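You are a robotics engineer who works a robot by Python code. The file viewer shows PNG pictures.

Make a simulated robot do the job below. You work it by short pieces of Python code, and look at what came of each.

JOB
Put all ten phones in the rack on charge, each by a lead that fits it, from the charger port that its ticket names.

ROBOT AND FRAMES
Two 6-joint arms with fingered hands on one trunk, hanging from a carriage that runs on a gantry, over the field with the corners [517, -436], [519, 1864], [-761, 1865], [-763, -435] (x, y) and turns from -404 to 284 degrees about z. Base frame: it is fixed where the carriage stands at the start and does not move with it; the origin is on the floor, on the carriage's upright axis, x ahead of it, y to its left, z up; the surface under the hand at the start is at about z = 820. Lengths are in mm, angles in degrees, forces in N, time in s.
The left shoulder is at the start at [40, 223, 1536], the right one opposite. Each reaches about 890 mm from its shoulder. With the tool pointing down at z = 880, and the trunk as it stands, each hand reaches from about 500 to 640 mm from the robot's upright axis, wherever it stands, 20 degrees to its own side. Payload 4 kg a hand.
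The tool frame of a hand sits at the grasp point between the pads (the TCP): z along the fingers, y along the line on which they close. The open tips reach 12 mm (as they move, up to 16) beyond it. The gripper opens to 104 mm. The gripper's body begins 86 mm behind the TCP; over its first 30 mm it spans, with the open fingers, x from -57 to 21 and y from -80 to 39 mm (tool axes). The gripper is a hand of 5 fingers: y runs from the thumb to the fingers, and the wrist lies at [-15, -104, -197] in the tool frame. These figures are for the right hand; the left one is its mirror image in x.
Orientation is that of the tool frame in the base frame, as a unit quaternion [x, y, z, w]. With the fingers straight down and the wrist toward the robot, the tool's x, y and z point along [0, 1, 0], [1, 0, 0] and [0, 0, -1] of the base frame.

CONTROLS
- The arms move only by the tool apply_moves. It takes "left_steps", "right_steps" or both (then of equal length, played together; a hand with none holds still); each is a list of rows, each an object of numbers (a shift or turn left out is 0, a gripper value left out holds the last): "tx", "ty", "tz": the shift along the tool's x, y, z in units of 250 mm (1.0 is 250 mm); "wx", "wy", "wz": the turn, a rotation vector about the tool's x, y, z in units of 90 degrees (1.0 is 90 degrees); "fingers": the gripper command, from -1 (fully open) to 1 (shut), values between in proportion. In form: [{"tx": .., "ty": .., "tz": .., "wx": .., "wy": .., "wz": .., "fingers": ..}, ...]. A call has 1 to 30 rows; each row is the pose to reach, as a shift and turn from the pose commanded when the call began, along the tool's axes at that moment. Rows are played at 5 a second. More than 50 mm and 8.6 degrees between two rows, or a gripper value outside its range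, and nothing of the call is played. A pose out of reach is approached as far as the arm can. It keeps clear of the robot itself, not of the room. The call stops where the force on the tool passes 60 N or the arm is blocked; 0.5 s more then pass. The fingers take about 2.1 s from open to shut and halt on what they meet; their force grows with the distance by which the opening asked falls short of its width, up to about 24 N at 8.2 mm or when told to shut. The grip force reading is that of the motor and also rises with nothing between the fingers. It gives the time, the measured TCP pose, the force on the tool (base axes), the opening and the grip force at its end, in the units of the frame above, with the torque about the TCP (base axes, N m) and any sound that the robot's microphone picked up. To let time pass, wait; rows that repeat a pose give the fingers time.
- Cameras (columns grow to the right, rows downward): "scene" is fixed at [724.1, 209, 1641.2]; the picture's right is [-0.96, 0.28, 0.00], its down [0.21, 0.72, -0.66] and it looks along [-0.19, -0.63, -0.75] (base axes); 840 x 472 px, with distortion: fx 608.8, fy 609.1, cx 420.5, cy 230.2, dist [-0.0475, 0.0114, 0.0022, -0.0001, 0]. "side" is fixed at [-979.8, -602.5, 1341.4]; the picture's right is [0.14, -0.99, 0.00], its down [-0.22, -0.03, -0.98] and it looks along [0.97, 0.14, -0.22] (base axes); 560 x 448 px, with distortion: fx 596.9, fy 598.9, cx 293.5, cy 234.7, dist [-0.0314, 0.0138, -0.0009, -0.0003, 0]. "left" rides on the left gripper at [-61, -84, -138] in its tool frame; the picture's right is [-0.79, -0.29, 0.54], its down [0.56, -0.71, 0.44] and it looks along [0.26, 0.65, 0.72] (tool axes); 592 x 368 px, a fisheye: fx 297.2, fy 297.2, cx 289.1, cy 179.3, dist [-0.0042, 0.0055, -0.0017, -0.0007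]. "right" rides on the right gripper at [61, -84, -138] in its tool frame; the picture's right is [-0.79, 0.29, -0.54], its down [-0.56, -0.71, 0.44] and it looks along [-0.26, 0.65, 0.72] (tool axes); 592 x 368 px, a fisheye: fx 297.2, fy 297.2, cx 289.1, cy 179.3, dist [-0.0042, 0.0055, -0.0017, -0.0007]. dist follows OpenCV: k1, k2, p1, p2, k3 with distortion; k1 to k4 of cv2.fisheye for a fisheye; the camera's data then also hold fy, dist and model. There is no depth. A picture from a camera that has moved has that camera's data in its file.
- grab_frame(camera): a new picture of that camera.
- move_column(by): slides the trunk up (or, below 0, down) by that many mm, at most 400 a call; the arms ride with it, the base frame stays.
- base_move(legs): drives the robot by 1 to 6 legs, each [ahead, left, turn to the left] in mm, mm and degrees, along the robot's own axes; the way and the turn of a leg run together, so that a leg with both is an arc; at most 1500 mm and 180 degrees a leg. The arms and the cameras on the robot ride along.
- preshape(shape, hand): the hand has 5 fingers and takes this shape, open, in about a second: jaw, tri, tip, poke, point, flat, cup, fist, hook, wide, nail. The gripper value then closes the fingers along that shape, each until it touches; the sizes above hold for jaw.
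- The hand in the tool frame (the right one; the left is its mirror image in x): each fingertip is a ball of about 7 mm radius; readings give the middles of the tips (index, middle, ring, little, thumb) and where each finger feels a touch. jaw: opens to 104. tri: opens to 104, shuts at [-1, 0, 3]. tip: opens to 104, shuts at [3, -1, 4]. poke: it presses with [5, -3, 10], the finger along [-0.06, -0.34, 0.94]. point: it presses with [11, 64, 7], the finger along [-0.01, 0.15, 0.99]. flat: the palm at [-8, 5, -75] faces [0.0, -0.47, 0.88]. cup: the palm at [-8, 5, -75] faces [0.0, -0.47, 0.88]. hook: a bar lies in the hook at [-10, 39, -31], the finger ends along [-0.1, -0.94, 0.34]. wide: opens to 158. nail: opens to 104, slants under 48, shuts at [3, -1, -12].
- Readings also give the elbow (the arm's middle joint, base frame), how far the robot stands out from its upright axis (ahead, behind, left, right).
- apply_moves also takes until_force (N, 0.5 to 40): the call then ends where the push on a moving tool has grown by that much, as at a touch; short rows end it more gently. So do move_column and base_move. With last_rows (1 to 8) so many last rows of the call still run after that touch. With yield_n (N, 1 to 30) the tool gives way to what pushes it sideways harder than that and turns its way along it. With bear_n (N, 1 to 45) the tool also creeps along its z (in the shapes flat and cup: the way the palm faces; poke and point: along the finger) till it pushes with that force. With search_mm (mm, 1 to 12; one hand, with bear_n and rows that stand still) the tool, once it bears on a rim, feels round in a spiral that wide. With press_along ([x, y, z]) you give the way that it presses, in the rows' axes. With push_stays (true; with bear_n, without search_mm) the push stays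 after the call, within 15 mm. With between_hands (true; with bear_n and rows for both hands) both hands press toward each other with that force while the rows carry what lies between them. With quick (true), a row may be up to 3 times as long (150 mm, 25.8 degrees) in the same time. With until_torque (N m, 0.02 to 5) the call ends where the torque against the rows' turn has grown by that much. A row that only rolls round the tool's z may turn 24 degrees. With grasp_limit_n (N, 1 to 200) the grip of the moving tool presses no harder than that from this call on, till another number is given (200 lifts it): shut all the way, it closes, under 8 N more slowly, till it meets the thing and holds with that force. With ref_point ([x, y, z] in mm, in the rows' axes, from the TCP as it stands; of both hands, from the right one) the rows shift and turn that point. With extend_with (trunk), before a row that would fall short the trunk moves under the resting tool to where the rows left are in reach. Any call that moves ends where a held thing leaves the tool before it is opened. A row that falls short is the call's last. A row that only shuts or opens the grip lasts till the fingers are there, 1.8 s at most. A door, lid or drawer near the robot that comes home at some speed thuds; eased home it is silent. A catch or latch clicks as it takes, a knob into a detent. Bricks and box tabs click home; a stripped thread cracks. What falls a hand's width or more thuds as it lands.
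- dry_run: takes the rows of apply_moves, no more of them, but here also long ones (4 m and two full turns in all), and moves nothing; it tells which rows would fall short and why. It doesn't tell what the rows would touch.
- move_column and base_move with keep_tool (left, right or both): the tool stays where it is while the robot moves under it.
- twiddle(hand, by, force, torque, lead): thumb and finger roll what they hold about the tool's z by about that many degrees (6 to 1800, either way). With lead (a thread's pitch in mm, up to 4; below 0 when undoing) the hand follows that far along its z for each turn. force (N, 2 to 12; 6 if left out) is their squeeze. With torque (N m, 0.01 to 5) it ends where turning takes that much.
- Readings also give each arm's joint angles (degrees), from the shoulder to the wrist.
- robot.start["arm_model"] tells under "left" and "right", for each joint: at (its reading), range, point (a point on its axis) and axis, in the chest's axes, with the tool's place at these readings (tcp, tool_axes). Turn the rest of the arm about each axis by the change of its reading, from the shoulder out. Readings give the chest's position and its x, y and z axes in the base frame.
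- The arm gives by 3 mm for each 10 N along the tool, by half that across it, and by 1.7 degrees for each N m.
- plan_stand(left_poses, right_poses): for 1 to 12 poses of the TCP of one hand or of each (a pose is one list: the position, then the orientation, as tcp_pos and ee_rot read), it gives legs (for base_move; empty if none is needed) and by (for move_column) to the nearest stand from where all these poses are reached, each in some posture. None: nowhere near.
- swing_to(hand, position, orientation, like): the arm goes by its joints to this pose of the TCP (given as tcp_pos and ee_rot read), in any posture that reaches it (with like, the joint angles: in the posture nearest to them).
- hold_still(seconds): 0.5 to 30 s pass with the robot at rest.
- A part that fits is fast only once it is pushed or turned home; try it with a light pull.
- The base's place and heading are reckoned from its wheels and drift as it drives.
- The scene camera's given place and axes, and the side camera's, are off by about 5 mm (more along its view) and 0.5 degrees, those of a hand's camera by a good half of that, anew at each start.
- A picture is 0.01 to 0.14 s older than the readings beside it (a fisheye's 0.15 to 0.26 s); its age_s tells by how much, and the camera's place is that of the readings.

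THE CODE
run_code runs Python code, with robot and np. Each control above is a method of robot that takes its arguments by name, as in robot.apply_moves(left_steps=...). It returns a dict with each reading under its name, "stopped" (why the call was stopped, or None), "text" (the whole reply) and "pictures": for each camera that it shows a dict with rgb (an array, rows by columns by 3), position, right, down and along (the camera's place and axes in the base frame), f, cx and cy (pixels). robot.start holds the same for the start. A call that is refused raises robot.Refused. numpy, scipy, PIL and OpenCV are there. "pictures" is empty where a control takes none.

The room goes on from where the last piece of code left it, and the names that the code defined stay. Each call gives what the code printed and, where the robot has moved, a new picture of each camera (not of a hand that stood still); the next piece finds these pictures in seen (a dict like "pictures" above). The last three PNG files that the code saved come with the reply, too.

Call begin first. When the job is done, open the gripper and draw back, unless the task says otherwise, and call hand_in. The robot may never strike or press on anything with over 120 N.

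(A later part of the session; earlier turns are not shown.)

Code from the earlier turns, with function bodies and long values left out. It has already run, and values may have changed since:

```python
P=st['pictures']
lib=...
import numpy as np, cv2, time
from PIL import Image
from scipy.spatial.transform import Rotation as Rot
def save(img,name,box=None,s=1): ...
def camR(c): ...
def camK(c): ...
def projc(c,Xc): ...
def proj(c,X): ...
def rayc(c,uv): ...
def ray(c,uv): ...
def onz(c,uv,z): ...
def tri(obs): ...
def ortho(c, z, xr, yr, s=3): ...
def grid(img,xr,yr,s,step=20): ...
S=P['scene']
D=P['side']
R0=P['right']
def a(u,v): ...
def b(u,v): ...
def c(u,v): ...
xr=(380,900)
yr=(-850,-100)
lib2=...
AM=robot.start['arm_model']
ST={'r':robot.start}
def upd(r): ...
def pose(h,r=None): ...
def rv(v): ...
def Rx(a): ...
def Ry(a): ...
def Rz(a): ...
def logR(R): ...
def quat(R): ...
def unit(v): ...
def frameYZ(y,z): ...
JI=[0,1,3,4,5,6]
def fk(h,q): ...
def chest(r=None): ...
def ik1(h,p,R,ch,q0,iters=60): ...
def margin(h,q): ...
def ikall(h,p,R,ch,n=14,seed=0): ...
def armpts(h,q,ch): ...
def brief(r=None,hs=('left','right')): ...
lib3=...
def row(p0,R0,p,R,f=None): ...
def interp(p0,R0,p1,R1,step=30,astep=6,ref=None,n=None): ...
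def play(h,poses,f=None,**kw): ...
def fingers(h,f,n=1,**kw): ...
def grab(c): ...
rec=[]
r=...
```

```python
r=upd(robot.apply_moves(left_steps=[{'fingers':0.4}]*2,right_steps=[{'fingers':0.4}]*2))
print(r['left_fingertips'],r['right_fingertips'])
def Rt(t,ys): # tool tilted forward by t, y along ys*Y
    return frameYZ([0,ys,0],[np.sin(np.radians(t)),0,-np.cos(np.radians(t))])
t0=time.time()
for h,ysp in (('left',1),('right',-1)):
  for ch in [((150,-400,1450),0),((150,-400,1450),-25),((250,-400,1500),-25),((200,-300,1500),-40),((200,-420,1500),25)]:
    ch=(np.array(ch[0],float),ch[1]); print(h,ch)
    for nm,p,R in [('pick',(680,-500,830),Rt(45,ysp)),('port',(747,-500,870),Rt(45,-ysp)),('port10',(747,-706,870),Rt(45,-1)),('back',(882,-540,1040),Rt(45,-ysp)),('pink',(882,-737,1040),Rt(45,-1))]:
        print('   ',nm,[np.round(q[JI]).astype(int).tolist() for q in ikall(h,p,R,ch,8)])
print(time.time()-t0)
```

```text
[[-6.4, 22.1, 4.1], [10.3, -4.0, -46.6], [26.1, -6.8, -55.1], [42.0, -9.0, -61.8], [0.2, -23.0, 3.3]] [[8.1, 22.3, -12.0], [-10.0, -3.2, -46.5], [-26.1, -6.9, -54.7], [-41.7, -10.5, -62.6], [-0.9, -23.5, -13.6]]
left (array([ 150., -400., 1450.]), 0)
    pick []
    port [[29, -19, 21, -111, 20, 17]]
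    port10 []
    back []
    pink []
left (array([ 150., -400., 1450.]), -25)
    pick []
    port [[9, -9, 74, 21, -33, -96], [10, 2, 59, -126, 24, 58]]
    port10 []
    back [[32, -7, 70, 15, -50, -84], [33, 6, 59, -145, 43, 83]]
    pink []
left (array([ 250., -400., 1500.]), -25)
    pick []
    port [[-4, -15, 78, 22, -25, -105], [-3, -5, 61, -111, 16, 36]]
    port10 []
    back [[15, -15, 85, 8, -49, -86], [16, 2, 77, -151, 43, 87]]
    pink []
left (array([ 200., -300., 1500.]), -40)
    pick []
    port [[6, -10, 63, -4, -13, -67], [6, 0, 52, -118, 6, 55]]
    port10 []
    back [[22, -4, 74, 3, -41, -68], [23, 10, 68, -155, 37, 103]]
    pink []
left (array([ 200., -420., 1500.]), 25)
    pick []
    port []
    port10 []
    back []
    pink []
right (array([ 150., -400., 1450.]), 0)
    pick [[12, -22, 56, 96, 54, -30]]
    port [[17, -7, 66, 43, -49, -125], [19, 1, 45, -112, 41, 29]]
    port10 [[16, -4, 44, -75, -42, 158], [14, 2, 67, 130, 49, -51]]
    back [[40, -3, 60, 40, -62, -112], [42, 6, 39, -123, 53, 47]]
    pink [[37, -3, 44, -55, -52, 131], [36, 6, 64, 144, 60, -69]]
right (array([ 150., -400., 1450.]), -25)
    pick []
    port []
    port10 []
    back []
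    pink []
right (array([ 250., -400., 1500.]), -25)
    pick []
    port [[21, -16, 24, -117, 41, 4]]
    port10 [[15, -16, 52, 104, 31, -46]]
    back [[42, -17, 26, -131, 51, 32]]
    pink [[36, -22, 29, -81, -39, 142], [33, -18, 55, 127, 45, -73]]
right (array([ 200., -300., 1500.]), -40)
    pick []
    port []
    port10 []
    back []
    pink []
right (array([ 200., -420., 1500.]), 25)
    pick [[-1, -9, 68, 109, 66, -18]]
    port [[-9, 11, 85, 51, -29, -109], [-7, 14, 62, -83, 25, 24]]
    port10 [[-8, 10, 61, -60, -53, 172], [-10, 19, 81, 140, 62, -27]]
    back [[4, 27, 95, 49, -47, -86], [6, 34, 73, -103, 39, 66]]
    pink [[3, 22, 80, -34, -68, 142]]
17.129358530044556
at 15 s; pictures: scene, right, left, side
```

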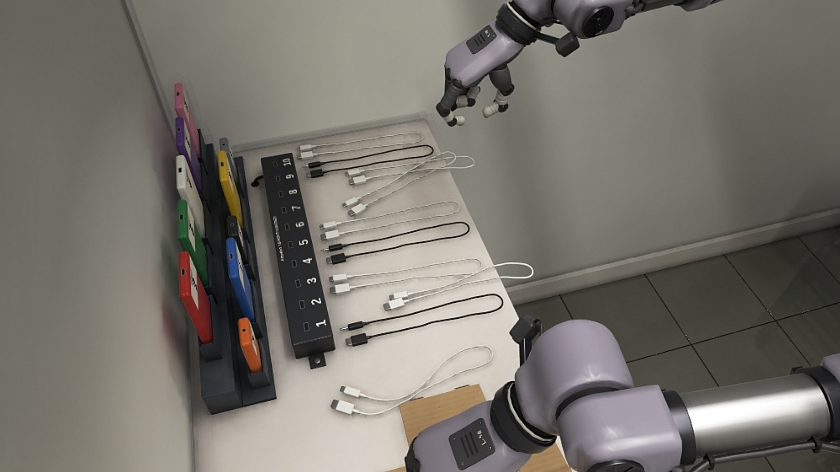

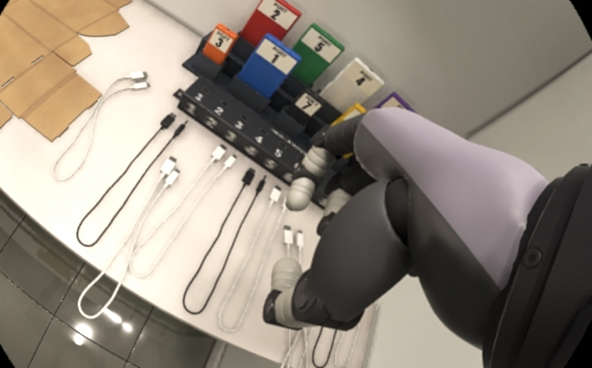

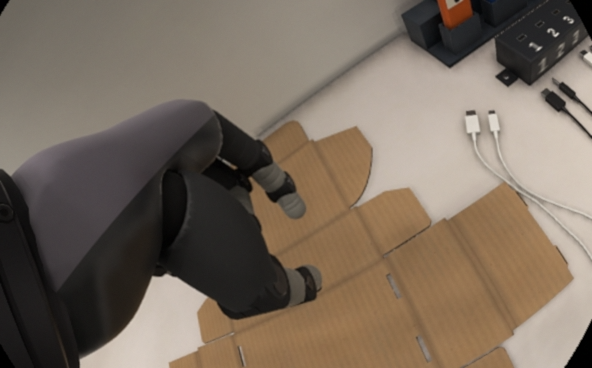

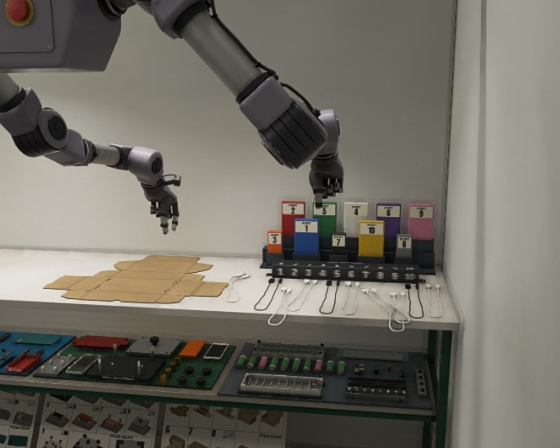

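```python
lib4 = r'''
def _rod(a,th):
    K=np.array([[0,-a[2],a[1]],[a[2],0,-a[0]],[-a[1],a[0],0]])
    return np.eye(3)+np.sin(th)[:,None,None]*K+(1-np.cos(th))[:,None,None]*(K@K)
def fkb(h,Q):
    m=AM[h]; N=len(Q); R=np.tile(np.eye(3),(N,1,1)); t=np.zeros((N,3)); pts=[]; axs=[]
    for i in JI:
        p=np.array(m['point'][i]); a=unit(m['axis'][i]); pts.append(R@p+t); axs.append(R@a)
        Ri=_rod(a,np.radians(Q[:,i]-m['at'][i])); t=np.einsum('nij,nj->ni',R,p-Ri@p)+t; R=R@Ri
    Rt_=np.array(m['tool_axes']).T; u,s,vt=np.linalg.svd(Rt_)
    return R@np.array(m['tcp'])+t, R@(u@vt), np.stack(pts,1), np.stack(axs,1)
def Rzb(y):
    return _rod(np.array([0,0,1.]),np.radians(y))
def ikb(h,p,R,B,Q0,iters=25):
    # B: N x 4 (x,y,z,yaw) of the chest
    B=np.atleast_2d(B).astype(float); Q=np.array(Q0,float).reshape(-1,7).copy()
    if len(Q)==1 and len(B)>1: Q=np.repeat(Q,len(B),0)
    if len(B)==1 and len(Q)>1: B=np.repeat(B,len(Q),0)
    Rc=Rzb(B[:,3]); pc=np.einsum('nji,nj->ni',Rc,np.array(p)-B[:,:3]); Rt_=np.transpose(Rc,(0,2,1))@R
    rg=np.array(AM[h]['range']); E=np.zeros(len(Q)); act=np.arange(len(Q))
    for it in range(iters):
        pp,RR,pts,axs=fkb(h,Q[act])
        e=np.concatenate([pc[act]-pp,200*Rot.from_matrix(Rt_[act]@np.transpose(RR,(0,2,1))).as_rotvec()],1)
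        E[act]=np.linalg.norm(e,axis=1); k=E[act]>0.3
        if not k.any() or it==iters-1: break
        act=act[k]; e=e[k]; pp=pp[k]; pts=pts[k]; axs=axs[k]
        Jt=np.concatenate([np.cross(axs,pp[:,None]-pts),200*axs],2); J=np.transpose(Jt,(0,2,1))
        dq=np.degrees((Jt@np.linalg.solve(J@Jt+60*np.eye(6),e[...,None]))[...,0]); m=np.abs(dq).max(1)
        dq*=np.minimum(1,25/np.maximum(m,1e-9))[:,None]
        q=Q[act]; q[:,JI]+=dq; Q[act]=np.clip(q,rg[:,0],rg[:,1])
    return Q,E
def marginb(h,Q):
    rg=np.array(AM[h]['range']); return np.minimum(Q-rg[:,0],rg[:,1]-Q)[:,JI].min(1)
def Bnow(r=None):
    cp,yaw=chest(r); return np.array([*cp,yaw])
def qnow(h): return np.array(ST['r'][h+'_joint angles'],float)
def Rt(t,ys):
    return frameYZ([0,ys,0],[np.sin(np.radians(t)),0,-np.cos(np.radians(t))])
SEEDS=np.array([[15,10,0,75,a,b,c] for a in (-110,0,110) for b in (-50,50) for c in (-110,0,110)],float)
def sols(h,p,R,B):
    Q,E=ikb(h,p,R,B,SEEDS,40); out=[]
    for q in Q[E<1]:
        if not any(np.abs(q-o).max()<3 for o in out): out.append(q)
    return out
'''
open('lib4.py','w').write(lib4); exec(lib4)
t0=time.time()
Bs=np.array([[x,y,z,w] for x in range(100,501,50) for y in range(-425,-100,50) for z in (1350,1425,1500,1575) for w in range(-90,1,15)],float)
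def best(h,p,R,Bs):
    M=np.full(len(Bs),-99.); QQ=np.zeros((len(Bs),7))
    for s in SEEDS[[0,2,3,5,6,8,9,11,12,14,15,17]]:
        Q,E=ikb(h,p,R,Bs,s,20); m=np.where(E<1,marginb(h,Q),-99); k=m>M; M[k]=m[k]; QQ[k]=Q[k]
    return M,QQ
T={'pick':((680,-520,830),Rt(45,1)),'port10':((747,-706,870),Rt(45,-1)),'pink':((882,-737,1040),Rt(45,-1)),'port5':((747,-493,870),Rt(45,-1))}
res={k:best('left',*v,Bs) for k,v in T.items()}
for k in res:
    i=np.argsort(-res[k][0])[:3]; print(k,[(Bs[j].tolist(),round(res[k][0][j]),np.round(res[k][1][j][JI]).tolist()) for j in i])
M=np.min([res[k][0] for k in res],0); 
for j in np.argsort(-M)[:8]: print(Bs[j],M[j].round(),[np.round(res[k][1][j][JI]).astype(int).tolist() for k in res])
print(time.time()-t0)
```

```text
pick [([100.0, -425.0, 1500.0, -60.0], 30, [14.0, 9.0, 47.0, 134.0, 82.0, -2.0]), ([150.0, -425.0, 1500.0, -60.0], 28, [8.0, 5.0, 57.0, 132.0, 86.0, -2.0]), ([250.0, -425.0, 1575.0, -75.0], 26, [6.0, 4.0, 37.0, 138.0, 81.0, 21.0])]
port10 [([100.0, -275.0, 1350.0, -90.0], 57, [-9.0, 38.0, 82.0, -15.0, -39.0, 11.0]), ([100.0, -225.0, 1350.0, -90.0], 56, [3.0, 33.0, 73.0, -14.0, -38.0, 3.0]), ([150.0, -275.0, 1350.0, -90.0], 55, [-10.0, 32.0, 88.0, -19.0, -44.0, 10.0])]
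pink [([100.0, -275.0, 1425.0, -90.0], 67, [3.0, 53.0, 69.0, 13.0, -35.0, -9.0]), ([100.0, -225.0, 1350.0, -90.0], 67, [18.0, 52.0, 69.0, 17.0, -46.0, -21.0]), ([150.0, -225.0, 1425.0, -90.0], 66, [13.0, 43.0, 69.0, 5.0, -42.0, -12.0])]
port5 [([100.0, -275.0, 1500.0, -75.0], 53, [-13.0, 31.0, 56.0, -99.0, -7.0, 85.0]), ([100.0, -175.0, 1350.0, -75.0], 51, [-7.0, 28.0, 90.0, -12.0, -38.0, -9.0]), ([100.0, -125.0, 1425.0, -90.0], 50, [-16.0, 35.0, 71.0, -33.0, -26.0, 31.0])]
[ 150. -425. 1500.  -60.] 27.0 [[8, 5, 57, 132, 86, -2], [8, 9, 47, -79, -5, 34], [20, 16, 71, 5, -37, -46], [-21, 33, 71, -137, -2, 118]]
[ 250. -425. 1575.  -75.] 26.0 [[6, 4, 37, 138, 81, 21], [-5, 12, 46, -115, -18, 84], [-7, 23, 81, -21, -29, -4], [-32, 22, 60, -128, -24, 111]]
[ 150. -375. 1500.  -60.] 25.0 [[18, 2, 41, 129, 84, 2], [17, 9, 36, -108, -4, 62], [28, 12, 60, 0, -33, -46], [-15, 27, 67, -122, -1, 96]]
[ 200. -425. 1575.  -75.] 25.0 [[12, 8, 27, 139, 76, 21], [-1, 17, 40, -125, -15, 98], [-3, 27, 73, -15, -25, -7], [-31, 24, 78, 102, 19, -120]]
[ 200. -275. 1500.  -75.] 24.0 [[26, 4, 26, 138, 87, 14], [16, 9, 36, -84, -16, 47], [23, 19, 62, -11, -35, -24], [-20, 19, 71, -74, -17, 50]]
[ 200. -425. 1575.  -90.] 24.0 [[-1, 5, 26, -32, -73, -142], [-15, 23, 46, -104, -22, 95], [-28, 45, 75, -38, -24, 49], [-39, 26, 51, -120, -34, 123]]
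[ 250. -425. 1575.  -90.] 24.0 [[-3, 1, 31, -35, -77, -140], [-17, 17, 51, -98, -26, 85], [-30, 41, 84, -36, -31, 43], [-41, 20, 57, -117, -35, 114]]
[ 100. -225. 1425.  -75.] 23.0 [[32, 12, 32, 141, 92, 0], [30, 14, 29, -51, -13, 14], [49, 23, 32, 0, -29, -41], [-12, 27, 78, -26, -23, 6]]
18.329360961914062
at 15 s; pictures: none, as the robot has not moved
```

```python
t0=time.time()
Bs=np.array([[x,y,z,w] for x in range(50,351,50) for y in range(-425,-100,50) for z in (1350,1425,1500) for w in range(0,76,15)],float)
T={'pickA':((680,-295,830),Rt(45,-1)),'pickB':((680,-545,830),Rt(45,-1)),'port1':((747,-323,870),Rt(45,1)),'port7':((747,-578,870),Rt(45,1)),'red':((882,-335,1040),Rt(45,1)),'white':((882,-537,1040),Rt(45,1))}
res={k:best('right',*v,Bs) for k,v in T.items()}
M=np.min([res[k][0] for k in res],0); 
for j in np.argsort(-M)[:8]: print(Bs[j],M[j].round(),[np.round(res[k][1][j][JI]).astype(int).tolist() for k in res])
print(time.time()-t0)
```

```text
[ 100. -125. 1350.   15.] 22.0 [[2, -1, 93, 128, 70, -53], [-6, 21, 77, -38, -53, 146], [9, 29, 67, -99, 45, 51], [14, 50, 54, 105, -59, -139], [40, 32, 52, -110, 62, 61], [51, 43, 41, 76, -74, -125]]
[ 200. -175. 1500.   30.] 21.0 [[-8, -2, 75, 117, 67, -19], [-23, 26, 77, 141, 56, -9], [-18, 25, 88, 69, -21, -111], [-12, 38, 27, -30, 58, -12], [-6, 45, 74, -84, 31, 59], [-18, 57, 56, -35, 42, 19]]
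[ 150. -325. 1500.   45.] 21.0 [[8, -2, 57, 121, 78, -9], [-19, 21, 78, 143, 71, -6], [-13, 19, 65, -58, 10, 16], [-31, 36, 57, -7, 31, -18], [-6, 47, 74, -99, 22, 83], [-44, 69, 85, 39, 13, -30]]
[ 150. -225. 1500.   30.] 19.0 [[5, -4, 62, 115, 68, -17], [-14, 23, 72, 140, 58, -15], [-5, 20, 56, -70, 25, 18], [-4, 36, 26, -38, 53, -8], [9, 37, 64, -96, 37, 61], [-4, 59, 72, 110, -36, -122]]
[ 150. -125. 1350.   15.] 19.0 [[-6, -4, 102, 126, 70, -53], [-15, 22, 86, -38, -55, 149], [-1, 32, 78, -98, 42, 56], [1, 49, 45, -57, 59, 18], [29, 36, 68, -107, 62, 69], [29, 52, 67, 88, -68, -112]]
[ 100. -325. 1500.   45.] 18.0 [[16, 2, 46, 123, 75, -7], [-13, 24, 70, 146, 68, -8], [-5, 21, 55, -57, 14, 15], [-20, 37, 43, -17, 37, -11], [2, 40, 84, 48, -32, -69], [-19, 58, 57, -29, 29, 23]]
[  50. -275. 1350.   30.] 18.0 [[13, -3, 81, 123, 82, -41], [-7, 17, 80, -41, -68, 154], [7, 30, 70, -109, 35, 70], [-9, 51, 56, -50, 40, 26], [34, 29, 78, 48, -61, -83], [24, 55, 69, 83, -56, -100]]
[ 150. -375. 1500.   45.] 18.0 [[18, -5, 42, 118, 78, -3], [-15, 16, 77, 139, 73, -9], [-8, 16, 62, -72, 9, 27], [-29, 33, 63, -10, 23, -17], [0, 31, 93, 32, -36, -60], [-31, 59, 78, -17, 12, 16]]
13.509126663208008
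at 15 s; pictures: none, as the robot has not moved
```

```python
def goto_base(x,y,yaw,turn_first=True,**kw):
    bx,by,bw=ST['r']['robot x, y, heading']; legs=[]
    if turn_first:
        if abs(yaw-bw)>0.3: legs.append([0,0,float(yaw-bw)])
        d=Rz(yaw).T@np.array([x-bx,y-by,0])
        if np.linalg.norm(d)>2: legs.append([float(d[0]),float(d[1]),0])
    else:
        d=Rz(bw).T@np.array([x-bx,y-by,0])
        if np.linalg.norm(d)>2: legs.append([float(d[0]),float(d[1]),0])
        if abs(yaw-bw)>0.3: legs.append([0,0,float(yaw-bw)])
    if not legs: return ST['r']
    r=upd(robot.base_move(legs=legs,**kw))
    if r['stopped']: print('STOPPED',r['stopped'])
    return r
r=goto_base(130,-200,25)
print(r['text'])
```

```text
time_s: 18.6
left_tcp_pos: [702.6, 46.2, 981.1]
left_ee_rot: [0.539, 0.842, 0.0, 0.0]
left_contact_force: [0.5, -0.5, -1.6]
left_moment: [-0.01, -0.02, 0.03]
left_grip_width: 31.1
left_grip_force: 0.0
left_shape: tip
left_fingertips: [[-6.4, 22.1, 4.1], [10.3, -4.0, -46.6], [26.1, -6.8, -55.1], [42.0, -9.0, -61.8], [0.2, -23.0, 3.3]]
left_joint angles: [31.7, -16.1, 0.0, 47.0, 156.5, 44.0, -164.1]
left_elbow: [296.1, 13.2, 1269.2]
right_tcp_pos: [729.0, -437.9, 1080.9]
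right_ee_rot: [0.539, 0.842, 0.001, 0.0]
right_contact_force: [-0.8, -0.3, 0.1]
right_moment: [0.03, 0.0, 0.0]
right_grip_width: 30.9
right_grip_force: 0.1
right_shape: nail
right_fingertips: [[8.1, 22.3, -12.0], [-10.0, -3.2, -46.5], [-26.1, -6.9, -54.7], [-41.7, -10.5, -62.6], [-0.9, -23.5, -13.6]]
right_joint angles: [-11.1, 43.1, 0.0, 107.0, 33.8, -55.3, 14.0]
right_elbow: [341.5, -609.0, 1285.6]
trunk travel left (down, up): [-709.0, 91.0]
robot x, y, heading: [135.7, -202.7, 24.5]
stands out: [670.0, 94.0, 292.0, 533.0]
chest position: [132.9, -203.3, 1536.1]
chest axes: [[0.9083, 0.4183, 0.0001], [-0.4183, 0.9083, -0.0001], [-0.0001, 0.0001, 1.0]]
at 19 s; pictures: scene, right, left, side
```

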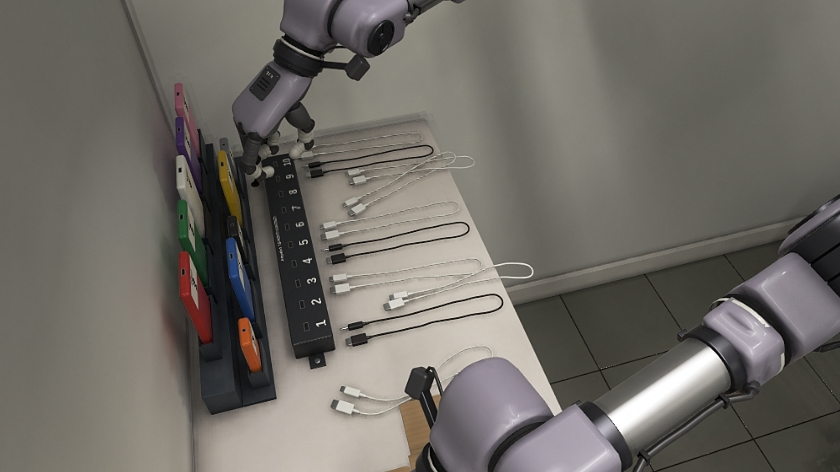

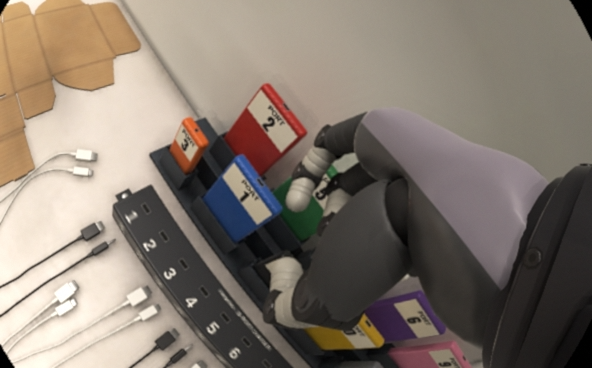

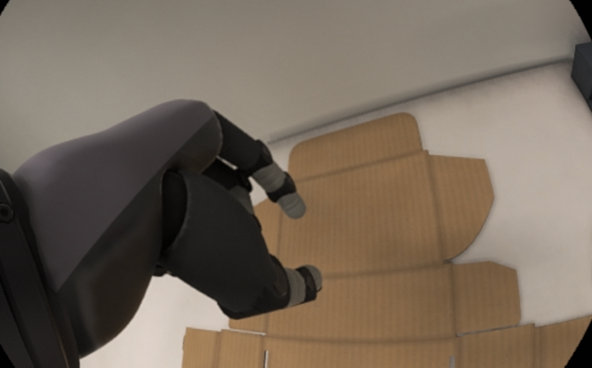

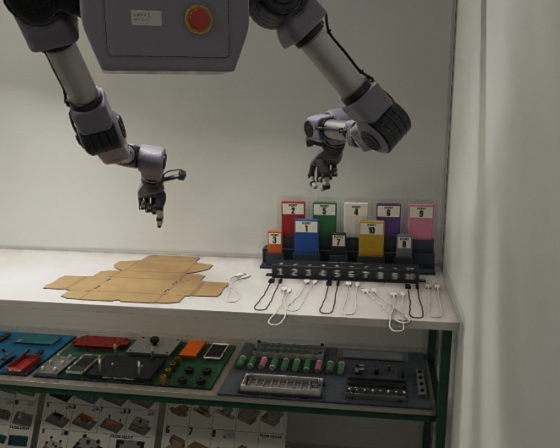

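```python
lib5 = r'''
def chest(r=None):
    r=r or ST['r']; A=np.array(r['chest axes']); return np.array(r['chest position'],float), np.degrees(np.arctan2(A[1,0],A[0,0])) if A[0,1]*np.sin(np.radians(r['robot x, y, heading'][2]))<0 else np.degrees(np.arctan2(A[0,1],A[0,0]))
CT={}
for h in ('left','right'):
    p,R=pose(h,robot.start); c_=robot.start['pictures'][h]
    CT[h]=(R.T@(c_['position']-p),R.T@camR(c_))
HS=np.array([[-18,5,-95,36],[-18,-35,-115,38],[-15,-70,-150,42],[-15,-104,-197,60],[66,-92,-148,26],[10,35,-65,12],[9,42,-42,11],[8,30,-24,9],[0,-48,-72,17],[0,-48,-38,12],[0,-32,-22,9],[-10,35,-55,11],[-30,33,-58,11],[-48,28,-62,11],[-10,15,-36,10],[-28,12,-43,10],[-45,8,-50,10]],float)
WALLX=915.; WALLY=-795.; TZ=820.
PH={'orange':(828,-286,941,22),'blue':(828,-385,981,36),'black':(828,-486,941,22),'yellow':(828,-586,981,36),'grey':(828,-686,941,22),'red':(882,-335,1026,36),'green':(882,-436,1026,36),'white':(882,-537,1026,36),'purple':(882,-637,1026,36),'pink':(882,-737,1026,36)}
def boxes():
    B={'table':([420,-900,700],[1000,900,TZ]),'wallx':([WALLX,-2000,0],[2000,2000,3000]),'wally':([-2000,-2000,0],[2000,WALLY,3000]),'charger':([712,-740,800],[775,-290,856]),'rack':([808,-780,800],[900,-235,870])}
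    for k,(x,y,z,w) in PH.items(): B[k]=([x-7,y-w,800],[x+7,y+w,z])
    return B
def spheres(h,p,R,q=None,B=None):
    S_=HS.copy()
    if h=='left': S_[:,0]*=-1
    C=S_[:,:3]@R.T+p; r=S_[:,3]
    if q is not None:
        pts=fkb(h,np.array(q)[None])[2][0]@Rz(B[3]).T+B[:3]
        sh,el,wr=pts[1],pts[2],pts[4]
        ex=[(sh,95),(sh*.5+el*.5,65),(el,85),(el*.7+wr*.3,70),(el*.4+wr*.6,50),(el*.15+wr*.85,55)]
        C=np.vstack([C,[e[0] for e in ex]]); r=np.concatenate([r,[e[1] for e in ex]])
    return C,r
def clearance(h,p,R,q=None,B=None,skip=()):
    C,r=spheres(h,p,R,q,B); best=(1e9,None,None)
    for k,(lo,hi) in boxes().items():
        if k in skip: continue
        lo=np.array(lo,float);hi=np.array(hi,float)
        dd=np.maximum(lo-C,C-hi); d=np.linalg.norm(np.maximum(dd,0),axis=1)+np.minimum(dd.max(1),0)-r; i=d.argmin()
        if d[i]<best[0]: best=(round(float(d[i]),1),k,int(i))
    return best
def check(h,poses,q=None,B=None,v=True,skip=()):
    q=qnow(h) if q is None else q; B=Bnow() if B is None else B; mm=1e9; cl=(1e9,); bad=None; jump=0
    for i,(p,R) in enumerate(poses):
        Q,E=ikb(h,p,R,B,q,30); jump=max(jump,np.abs(Q[0]-q).max()); q=Q[0]
        if E[0]>1.5 and bad is None: bad=(i,round(E[0]))
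        mm=min(mm,marginb(h,Q)[0]); c=clearance(h,p,R,q,B,skip)
        if c[0]<cl[0]: cl=c+(i,)
    o=dict(n=len(poses),bad=bad,margin=round(mm),jump=round(jump),clear=cl,q=np.round(q))
    if v: print(o)
    return o
def path(h,*wps,step=30,astep=6,ref=None,start=None):
    p,R=pose(h) if start is None else start; out=[]
    for w in wps:
        p1=np.array(w[0],float); R1=R if w[1] is None else w[1]
        out+=interp(p,R,p1,R1,step,astep,ref); p,R=p1,R1
    return out
def go(h,*wps,step=30,astep=6,ref=None,f=None,minclear=8,force=False,**kw):
    ps=path(h,*wps,step=step,astep=astep,ref=ref); o=check(h,ps,v=False)
    c0=clearance(h,*pose(h),qnow(h),Bnow())[0]
    if not force and (o['bad'] or o['clear'][0]<min(minclear,c0-0.5) or o['jump']>45): raise RuntimeError('path refused %s'%o)
    r=play(h,ps,f,**kw); p,R=pose(h)
    e=np.linalg.norm(p-ps[-1][0]); ea=np.linalg.norm(logR(R.T@ps[-1][1]))
    if (e>3 or ea>1.5) and not r['stopped']: print('off target by',round(e,1),round(ea,1),[l for l in r['text'].split('\n') if 'short' in l or 'reach' in l])
    return r
def viewpose(h,T,R,d,uv):
    c=robot.start['pictures'][h]; o,Rc=CT[h]
    return np.array(T,float)-R@(o+d*(Rc@rayc(c,uv))),R
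def shot(h):
    r=robot.grab_frame(camera=h); c=dict(r['pictures'][h])
    if h in ('left','right'): c['hand']=h; c['tp'],c['tR']=pose(h)
    return c
'''
open('lib5.py','w').write(lib5); exec(lib5)
print(Bnow(),CT['right'])
r=robot.grab_frame(camera='right'); print(r.keys())
p,R=pose('right'); pp,RR,_,_=fk('right',qnow('right')); B=Bnow(); print(Rz(B[3])@pp+B[:3],p)
for T,R,d in [((740,-350,850),Rt(0,1)@np.eye(3),200)]:
    pass
Rdown=frameYZ([1,0,0],[0,0,-1])
for T,R,d in [((730,-340,850),Rdown,230),((730,-340,850),Ry(20)@Rdown,230),((730,-500,850),Ry(20)@Rdown,230),((730,-640,850),Ry(20)@Rdown,230),((850,-340,1000),Ry(10)@Rdown,230)]:
    v=viewpose('right',T,R,d,(170,200)); print(v[0]); check('right',path('right',v))
```

```text
[ 132.9  -203.3  1536.1    24.73] (array([  61.5,  -84.9, -137.4]), array([[-0.79, -0.56, -0.26],
       [ 0.29, -0.71,  0.65],
       [-0.54,  0.43,  0.72]]))
dict_keys(['stopped', 'text', 'taken', 'pictures'])
[ 730.19 -436.51 1080.92] [ 729.  -437.9 1080.9]
[ 715.58 -409.21  919.91]
{'n': 6, 'bad': None, 'margin': 39, 'jump': 7, 'clear': (51.4, 'blue', 6, 4), 'q': array([ -4.,  16.,   0.,  78.,  -3., -42.,  32.])}
[ 740.36 -409.21  920.62]
{'n': 6, 'bad': None, 'margin': 41, 'jump': 10, 'clear': (13.5, 'blue', 5, 5), 'q': array([ 14.,  18.,   0.,  64.,  12., -62.,  19.])}
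[ 740.36 -569.21  920.62]
{'n': 7, 'bad': None, 'margin': 42, 'jump': 12, 'clear': (13.5, 'yellow', 5, 6), 'q': array([ 11.,  34.,   0.,  55.,  34., -55.,   6.])}
[ 740.36 -709.21  920.62]
{'n': 11, 'bad': (10, 35), 'margin': 6, 'jump': 25, 'clear': (10.8, 'wally', 3, 10), 'q': array([ 34.,  41.,   0.,   8.,  52., -45., -34.])}
[ 847.94 -409.21 1071.35]
{'n': 5, 'bad': None, 'margin': 42, 'jump': 9, 'clear': (7.4, 'wallx', 6, 4), 'q': array([ 24.,  24.,   0.,  72.,  13., -72.,  18.])}
at 19 s; pictures: none, as the robot has not moved
```

```python
for uv in [(112,1300),(108,1100),(300,312),(600,258),(900,205),(900,190)]: print(uv,onz(S,a(*uv),820))
V=[]
for T,R,d in [((730,-340,850),Rdown,260),((730,-340,850),Ry(15)@Rdown,260),((730,-480,850),Ry(15)@Rdown,260),((730,-600,850),Rz(-10)@Ry(15)@Rdown,260)]:
    v=viewpose('right',T,R,d,(170,200)); go('right',v); V.append(shot('right'))
brief(hs=['right'])
save(V[1]['rgb'],'a.png',(0,0,380,368),3); save(V[3]['rgb'],'b.png',(0,0,380,368),3)
```

```text
(112, 1300) [ 933.63 -216.88  820.  ]
(108, 1100) [ 930.95 -308.63  820.  ]
(300, 312) [ 800.72 -801.79  820.  ]
(600, 258) [ 622.46 -799.43  820.  ]
(900, 205) [ 435.76 -796.9   820.  ]
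(900, 190) [ 431.61 -811.2   820.  ]
off target by 4.0 0.3 []
r p [ 717.4 -667.7  948.6] y [ 0.95 -0.16 -0.26] z [-0.26  0.05 -0.97] F [0.1, -0.9, -0.4] w 30.9 g 0.0 q [ -3  46   0  62  44 -47  16]
at 24 s; pictures: scene, right, side, a.png, b.png
```

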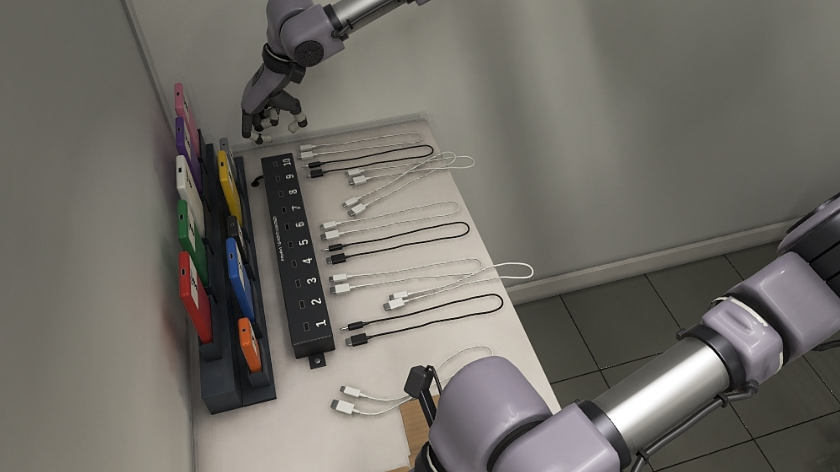

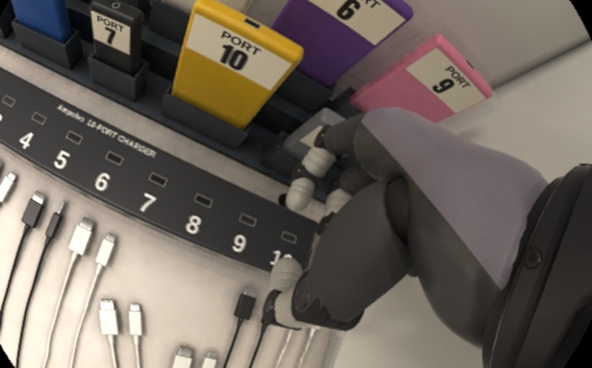

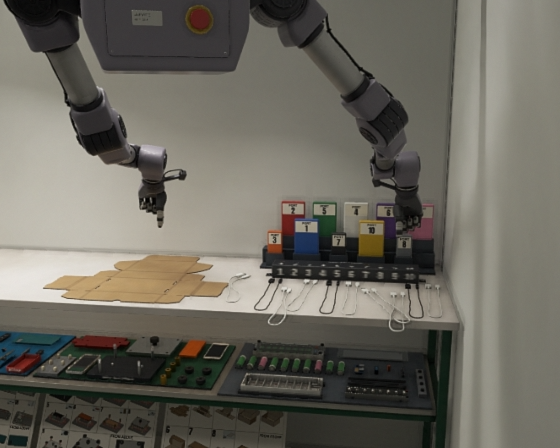

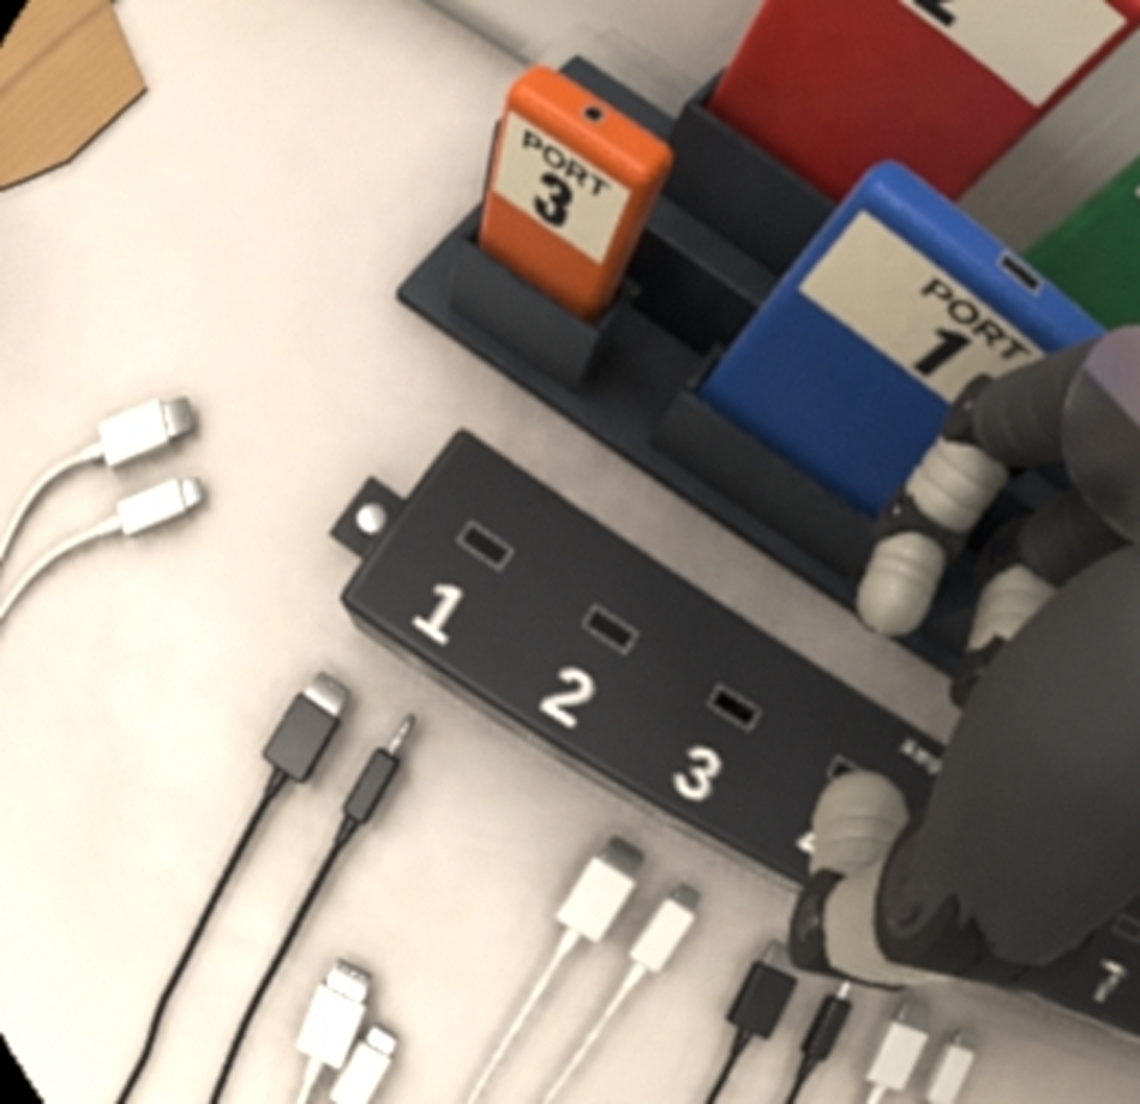

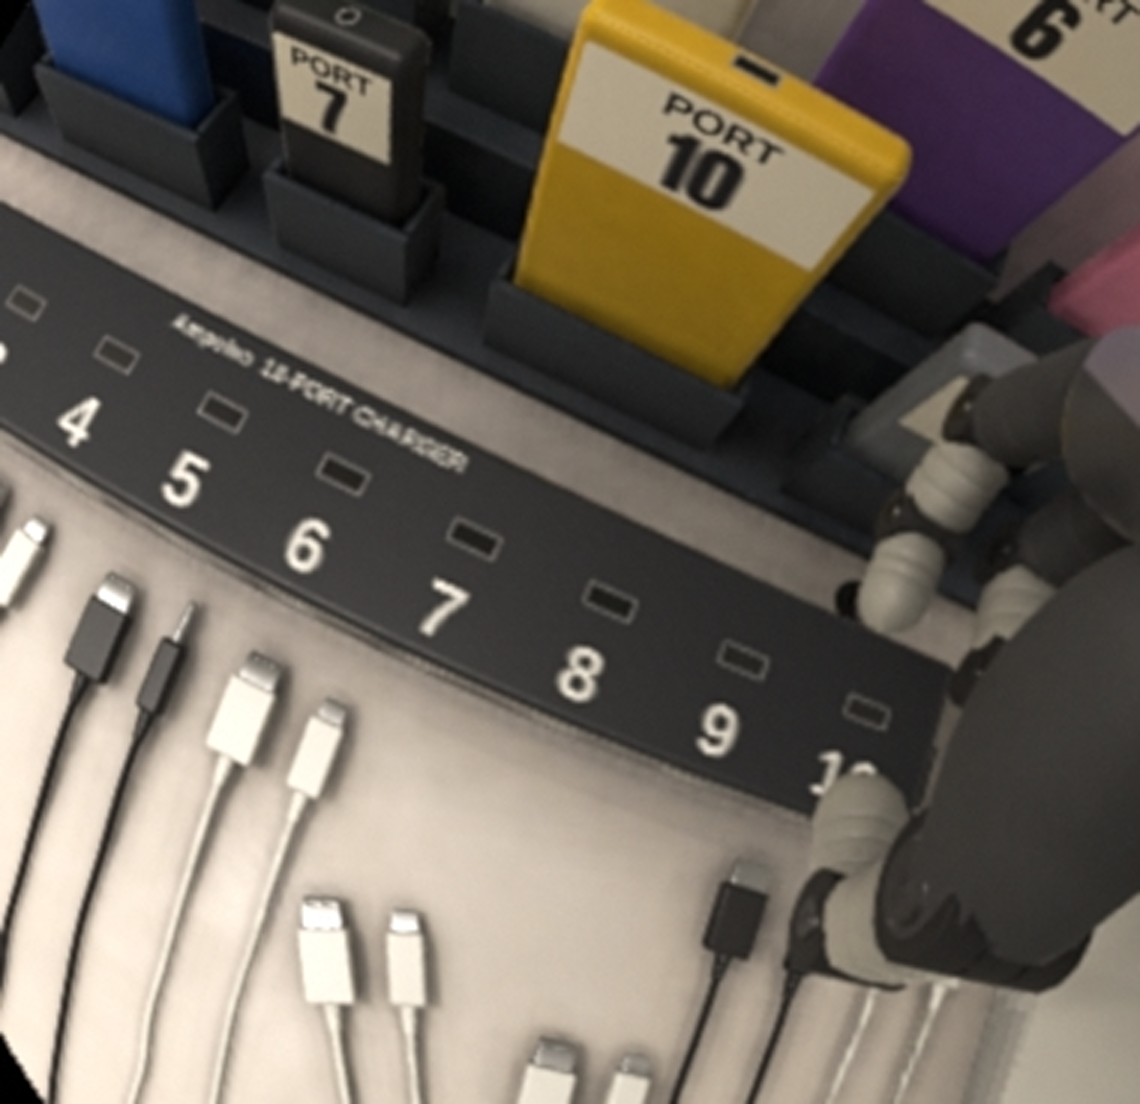

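```python
WALLX=925.
def go(h,*wps,step=30,astep=6,ref=None,f=None,minclear=8,force=False,hold=2,**kw):
    ps=path(h,*wps,step=step,astep=astep,ref=ref); o=check(h,ps,v=False)
    c0=clearance(h,*pose(h),qnow(h),Bnow())[0]
    if not force and (o['bad'] or o['clear'][0]<min(minclear,c0-0.5) or o['jump']>45): raise RuntimeError('path refused %s'%o)
    ps=ps+[ps[-1]]*hold
    r=play(h,ps,f,**kw); p,R=pose(h)
    e=np.linalg.norm(p-ps[-1][0]); ea=np.linalg.norm(logR(R.T@ps[-1][1]))
    if (e>3 or ea>1.5) and not r['stopped']: print('off target by',round(e,1),round(ea,1),[l for l in r['text'].split('\n') if 'short' in l or 'reach' in l])
    return r
def ctnow(c):
    return c['tR'].T@(c['position']-c['tp']), logR((c['tR'].T@camR(c)).T@CT[c['hand']][1])
for c_ in V: print(ctnow(c_))
go('right',((720,-640,1090),Rdown))
for T,R,d in [((855,-660,1000),Ry(5)@Rdown,250),((855,-560,1000),Ry(15)@Rdown,250),((855,-440,1000),Ry(15)@Rdown,250),((855,-330,1000),Ry(15)@Rdown,250)]:
    v=viewpose('right',T,R,d,(190,215))
    try:
        go('right',v); V.append(shot('right')); print(ctnow(V[-1]))
    except RuntimeError as e: print(v[0],e)
brief(hs=['right'])
save(np.hstack([V[4]['rgb'][:,:400],V[-1]['rgb'][:,:400]]),'a.png',None,2)
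```

```text
(array([  60.23,  -84.25, -137.27]), array([-0.13, -0.09,  0.01]))
(array([  60.1 ,  -85.17, -136.82]), array([ 0.03, -0.01, -0.05]))
(array([  61.01,  -84.46, -137.48]), array([-0.07,  0.07,  0.08]))
(array([  60.16,  -84.36, -136.15]), array([-0.03,  0.07,  0.13]))
Traceback (most recent call last):
  File "code11", line 15, in <module>
    go('right',((720,-640,1090),Rdown))
    ~~^^^^^^^^^^^^^^^^^^^^^^^^^^^^^^^^^
  File "code11", line 6, in go
    if not force and (o['bad'] or o['clear'][0]<min(minclear,c0-0.5) or o['jump']>45): raise RuntimeError('path refused %s'%o)
                                                                                       ^^^^^^^^^^^^^^^^^^^^^^^^^^^^^^^^^^^^^^^
RuntimeError: path refused {'n': 5, 'bad': (4, 15), 'margin': 13, 'jump': 38, 'clear': (3.7, 'wally', 19, 4), 'q': array([-53.,  83.,   0.,  89.,   4., -13.,  99.])}
at 24 s; pictures: none, as the robot has not moved
```

```python
R=Rz(-10)@Ry(15)@Rdown
check('right',path('right',((720,-600,1080),Ry(15)@Rdown)))
go('right',((720,-600,1080),Ry(15)@Rdown))
for T,R,d in [((855,-580,1000),Ry(10)@Rdown,260),((855,-500,1000),Ry(15)@Rdown,260),((855,-400,1000),Ry(15)@Rdown,260),((855,-310,1000),Ry(15)@Rdown,260)]:
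    v=viewpose('right',T,R,d,(190,215))
    try:
        go('right',v); V.append(shot('right')); print(ctnow(V[-1]))
    except RuntimeError as e: print(v[0],e)
brief(hs=['right'])
save(np.hstack([V[4]['rgb'][:,:400],V[-1]['rgb'][:,:400]]),'a.png',None,2)
```

```text
{'n': 5, 'bad': None, 'margin': 44, 'jump': 9, 'clear': (23.2, 'wally', 19, 4), 'q': array([-22.,  67.,   0.,  96.,  51., -52.,  37.])}
(array([  62.31,  -83.39, -137.03]), array([-0.04, -0.15, -0.03]))
[ 854.84 -548.68 1100.77] path refused {'n': 3, 'bad': None, 'margin': 42, 'jump': 4, 'clear': (4.7, 'wallx', 0, 2), 'q': array([ 27.,  39.,   0.,  63.,  32., -73.,   8.])}
[ 854.84 -448.68 1100.77] path refused {'n': 6, 'bad': None, 'margin': 36, 'jump': 4, 'clear': (4.7, 'wallx', 0, 5), 'q': array([ 29.,  29.,   0.,  69.,  20., -79.,  15.])}
[ 854.84 -358.68 1100.77] path refused {'n': 9, 'bad': None, 'margin': 34, 'jump': 4, 'clear': (4.7, 'wallx', 0, 8), 'q': array([ 33.,  18.,   0.,  68.,   9., -81.,  18.])}
r p [ 845.7 -627.4 1101.7] y [ 0.98  0.01 -0.17] z [-0.17  0.   -0.98] F [0.2, -0.6, -0.2] w 30.9 g 0.1 q [ 19  49   0  62  44 -63   4]
at 27 s; pictures: scene, right, side, a.png
```

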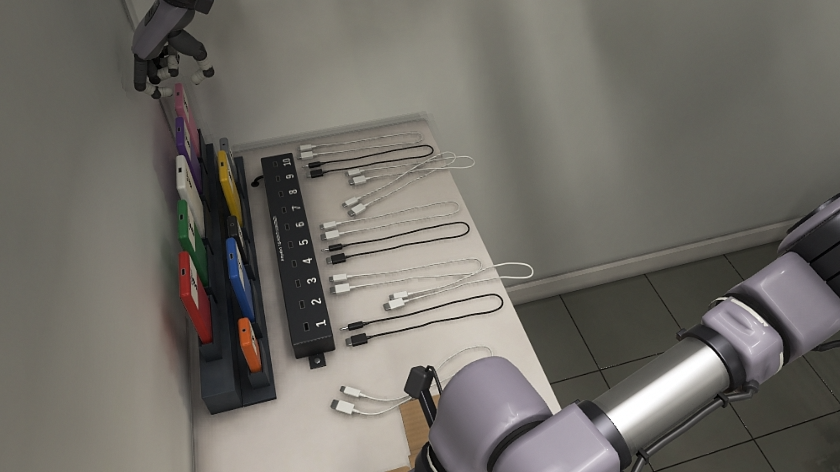

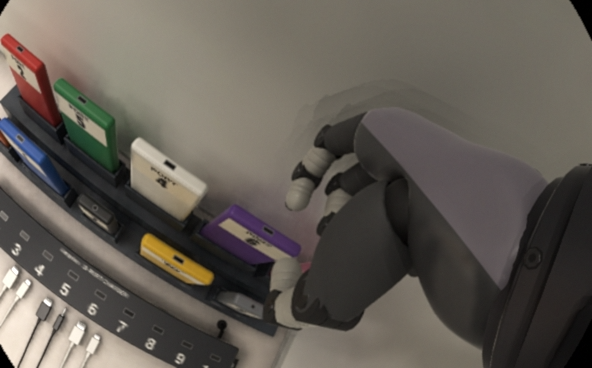

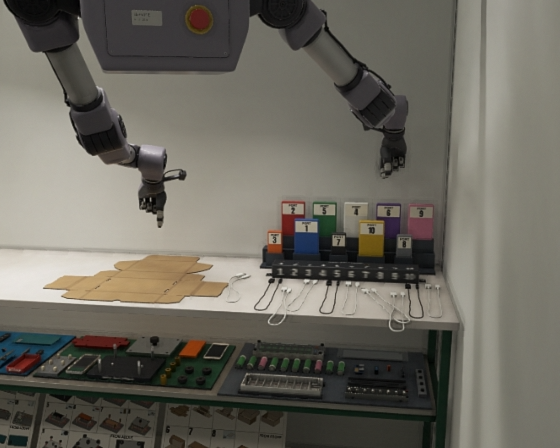

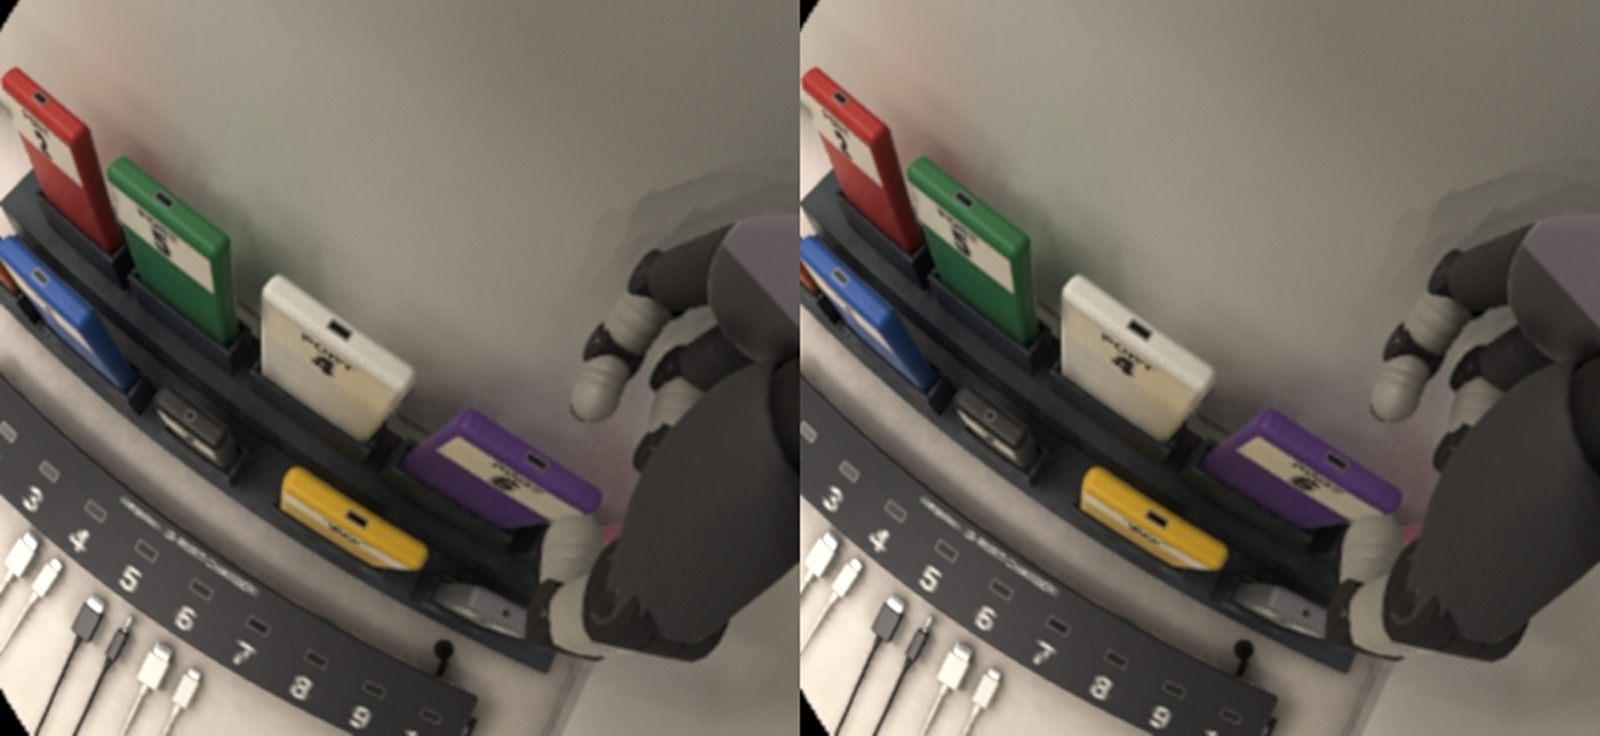

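```python
def survey(h,lst,V):
    for T,R,d,uv in lst:
        v=viewpose(h,T,R,d,uv)
        try:
            go(h,v); V.append(shot(h)); print(len(V)-1,v[0],ctnow(V[-1]),np.round(qnow(h)))
        except RuntimeError as e: print(v[0],e)
survey('right',[((835,-500,1000),Ry(5)@Rdown,240,(190,215)),((835,-380,1000),Ry(5)@Rdown,240,(190,215)),((835,-300,1000),Ry(5)@Rdown,240,(190,215)),
  ((820,-330,980),Rz(-45)@Rdown,260,(170,190)),((820,-450,980),Rt(10,-1),270,(150,170)),((820,-600,980),Rt(15,-1),270,(150,170)),((820,-690,980),Rt(15,-1),270,(150,170)),((740,-680,850),Rt(20,-1),270,(150,170)),((740,-520,850),Rt(30,-1),250,(150,170)),((740,-380,850),Rt(30,-1),250,(150,170))],V)
save(np.vstack([np.hstack([V[i]['rgb'][:,:400] for i in (-5,-4)]),np.hstack([V[i]['rgb'][:,:400] for i in (-3,-1)])]),'a.png',None,1.5)
```

```text
5 [ 824.28 -549.67 1080.49] (array([  60.61,  -83.89, -137.86]), array([-0.17,  0.03, -0.14])) [  7.  44.   0.  80.  33. -60.  21.]
off target by 4.9 0.3 []
6 [ 824.28 -429.67 1080.49] (array([  62.7 ,  -84.21, -136.82]), array([-0.18,  0.03, -0.13])) [ 16.  28.   0.  83.  15. -69.  23.]
off target by 4.2 0.3 []
7 [ 824.28 -349.67 1080.49] (array([  59.8 ,  -87.28, -136.33]), array([-0.13,  0.05, -0.17])) [ 20.  16.   0.  82.   3. -73.  23.]
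8 [ 743.24 -359.16 1073.61] (array([  60.35,  -84.04, -136.66]), array([-0.17, -0.04, -0.11])) [ 11.   4.   0.  90. -30. -87.  68.]
9 [ 704.23 -409.02 1059.41] (array([  60.81,  -83.65, -136.51]), array([-0.14,  0.05, -0.06])) [  10.    6.    0.   88.  -32. -103.  111.]
10 [ 697.75 -559.02 1049.02] (array([  60.13,  -84.12, -137.12]), array([-0.21, -0.11, -0.03])) [ -6.  28.   0.  95. -11. -94. 121.]
off target by 3.0 0.2 []
11 [ 697.75 -649.02 1049.02] (array([  60.12,  -84.97, -137.41]), array([-0.12, -0.04, -0.19])) [-14.  43.   0.  92.   3. -85. 128.]
12 [ 612.2  -639.02  908.1 ] (array([  59.99,  -83.38, -136.28]), array([-0.04, -0.16,  0.05])) [-20.  27.   0.  76. -18. -62. 140.]
13 [ 615.27 -488.35  871.34] (array([  60.78,  -84.09, -137.14]), array([-0.13,  0.11,  0.08])) [-12.   7.   0.  66. -48. -58. 154.]
14 [ 615.27 -348.35  871.34] (array([  59.73,  -84.09, -138.32]), array([-0.14,  0.1 , -0.02])) [ -3.  -7.   0.  59. -62. -64. 158.]
at 44 s; pictures: scene, right, side, a.png
```

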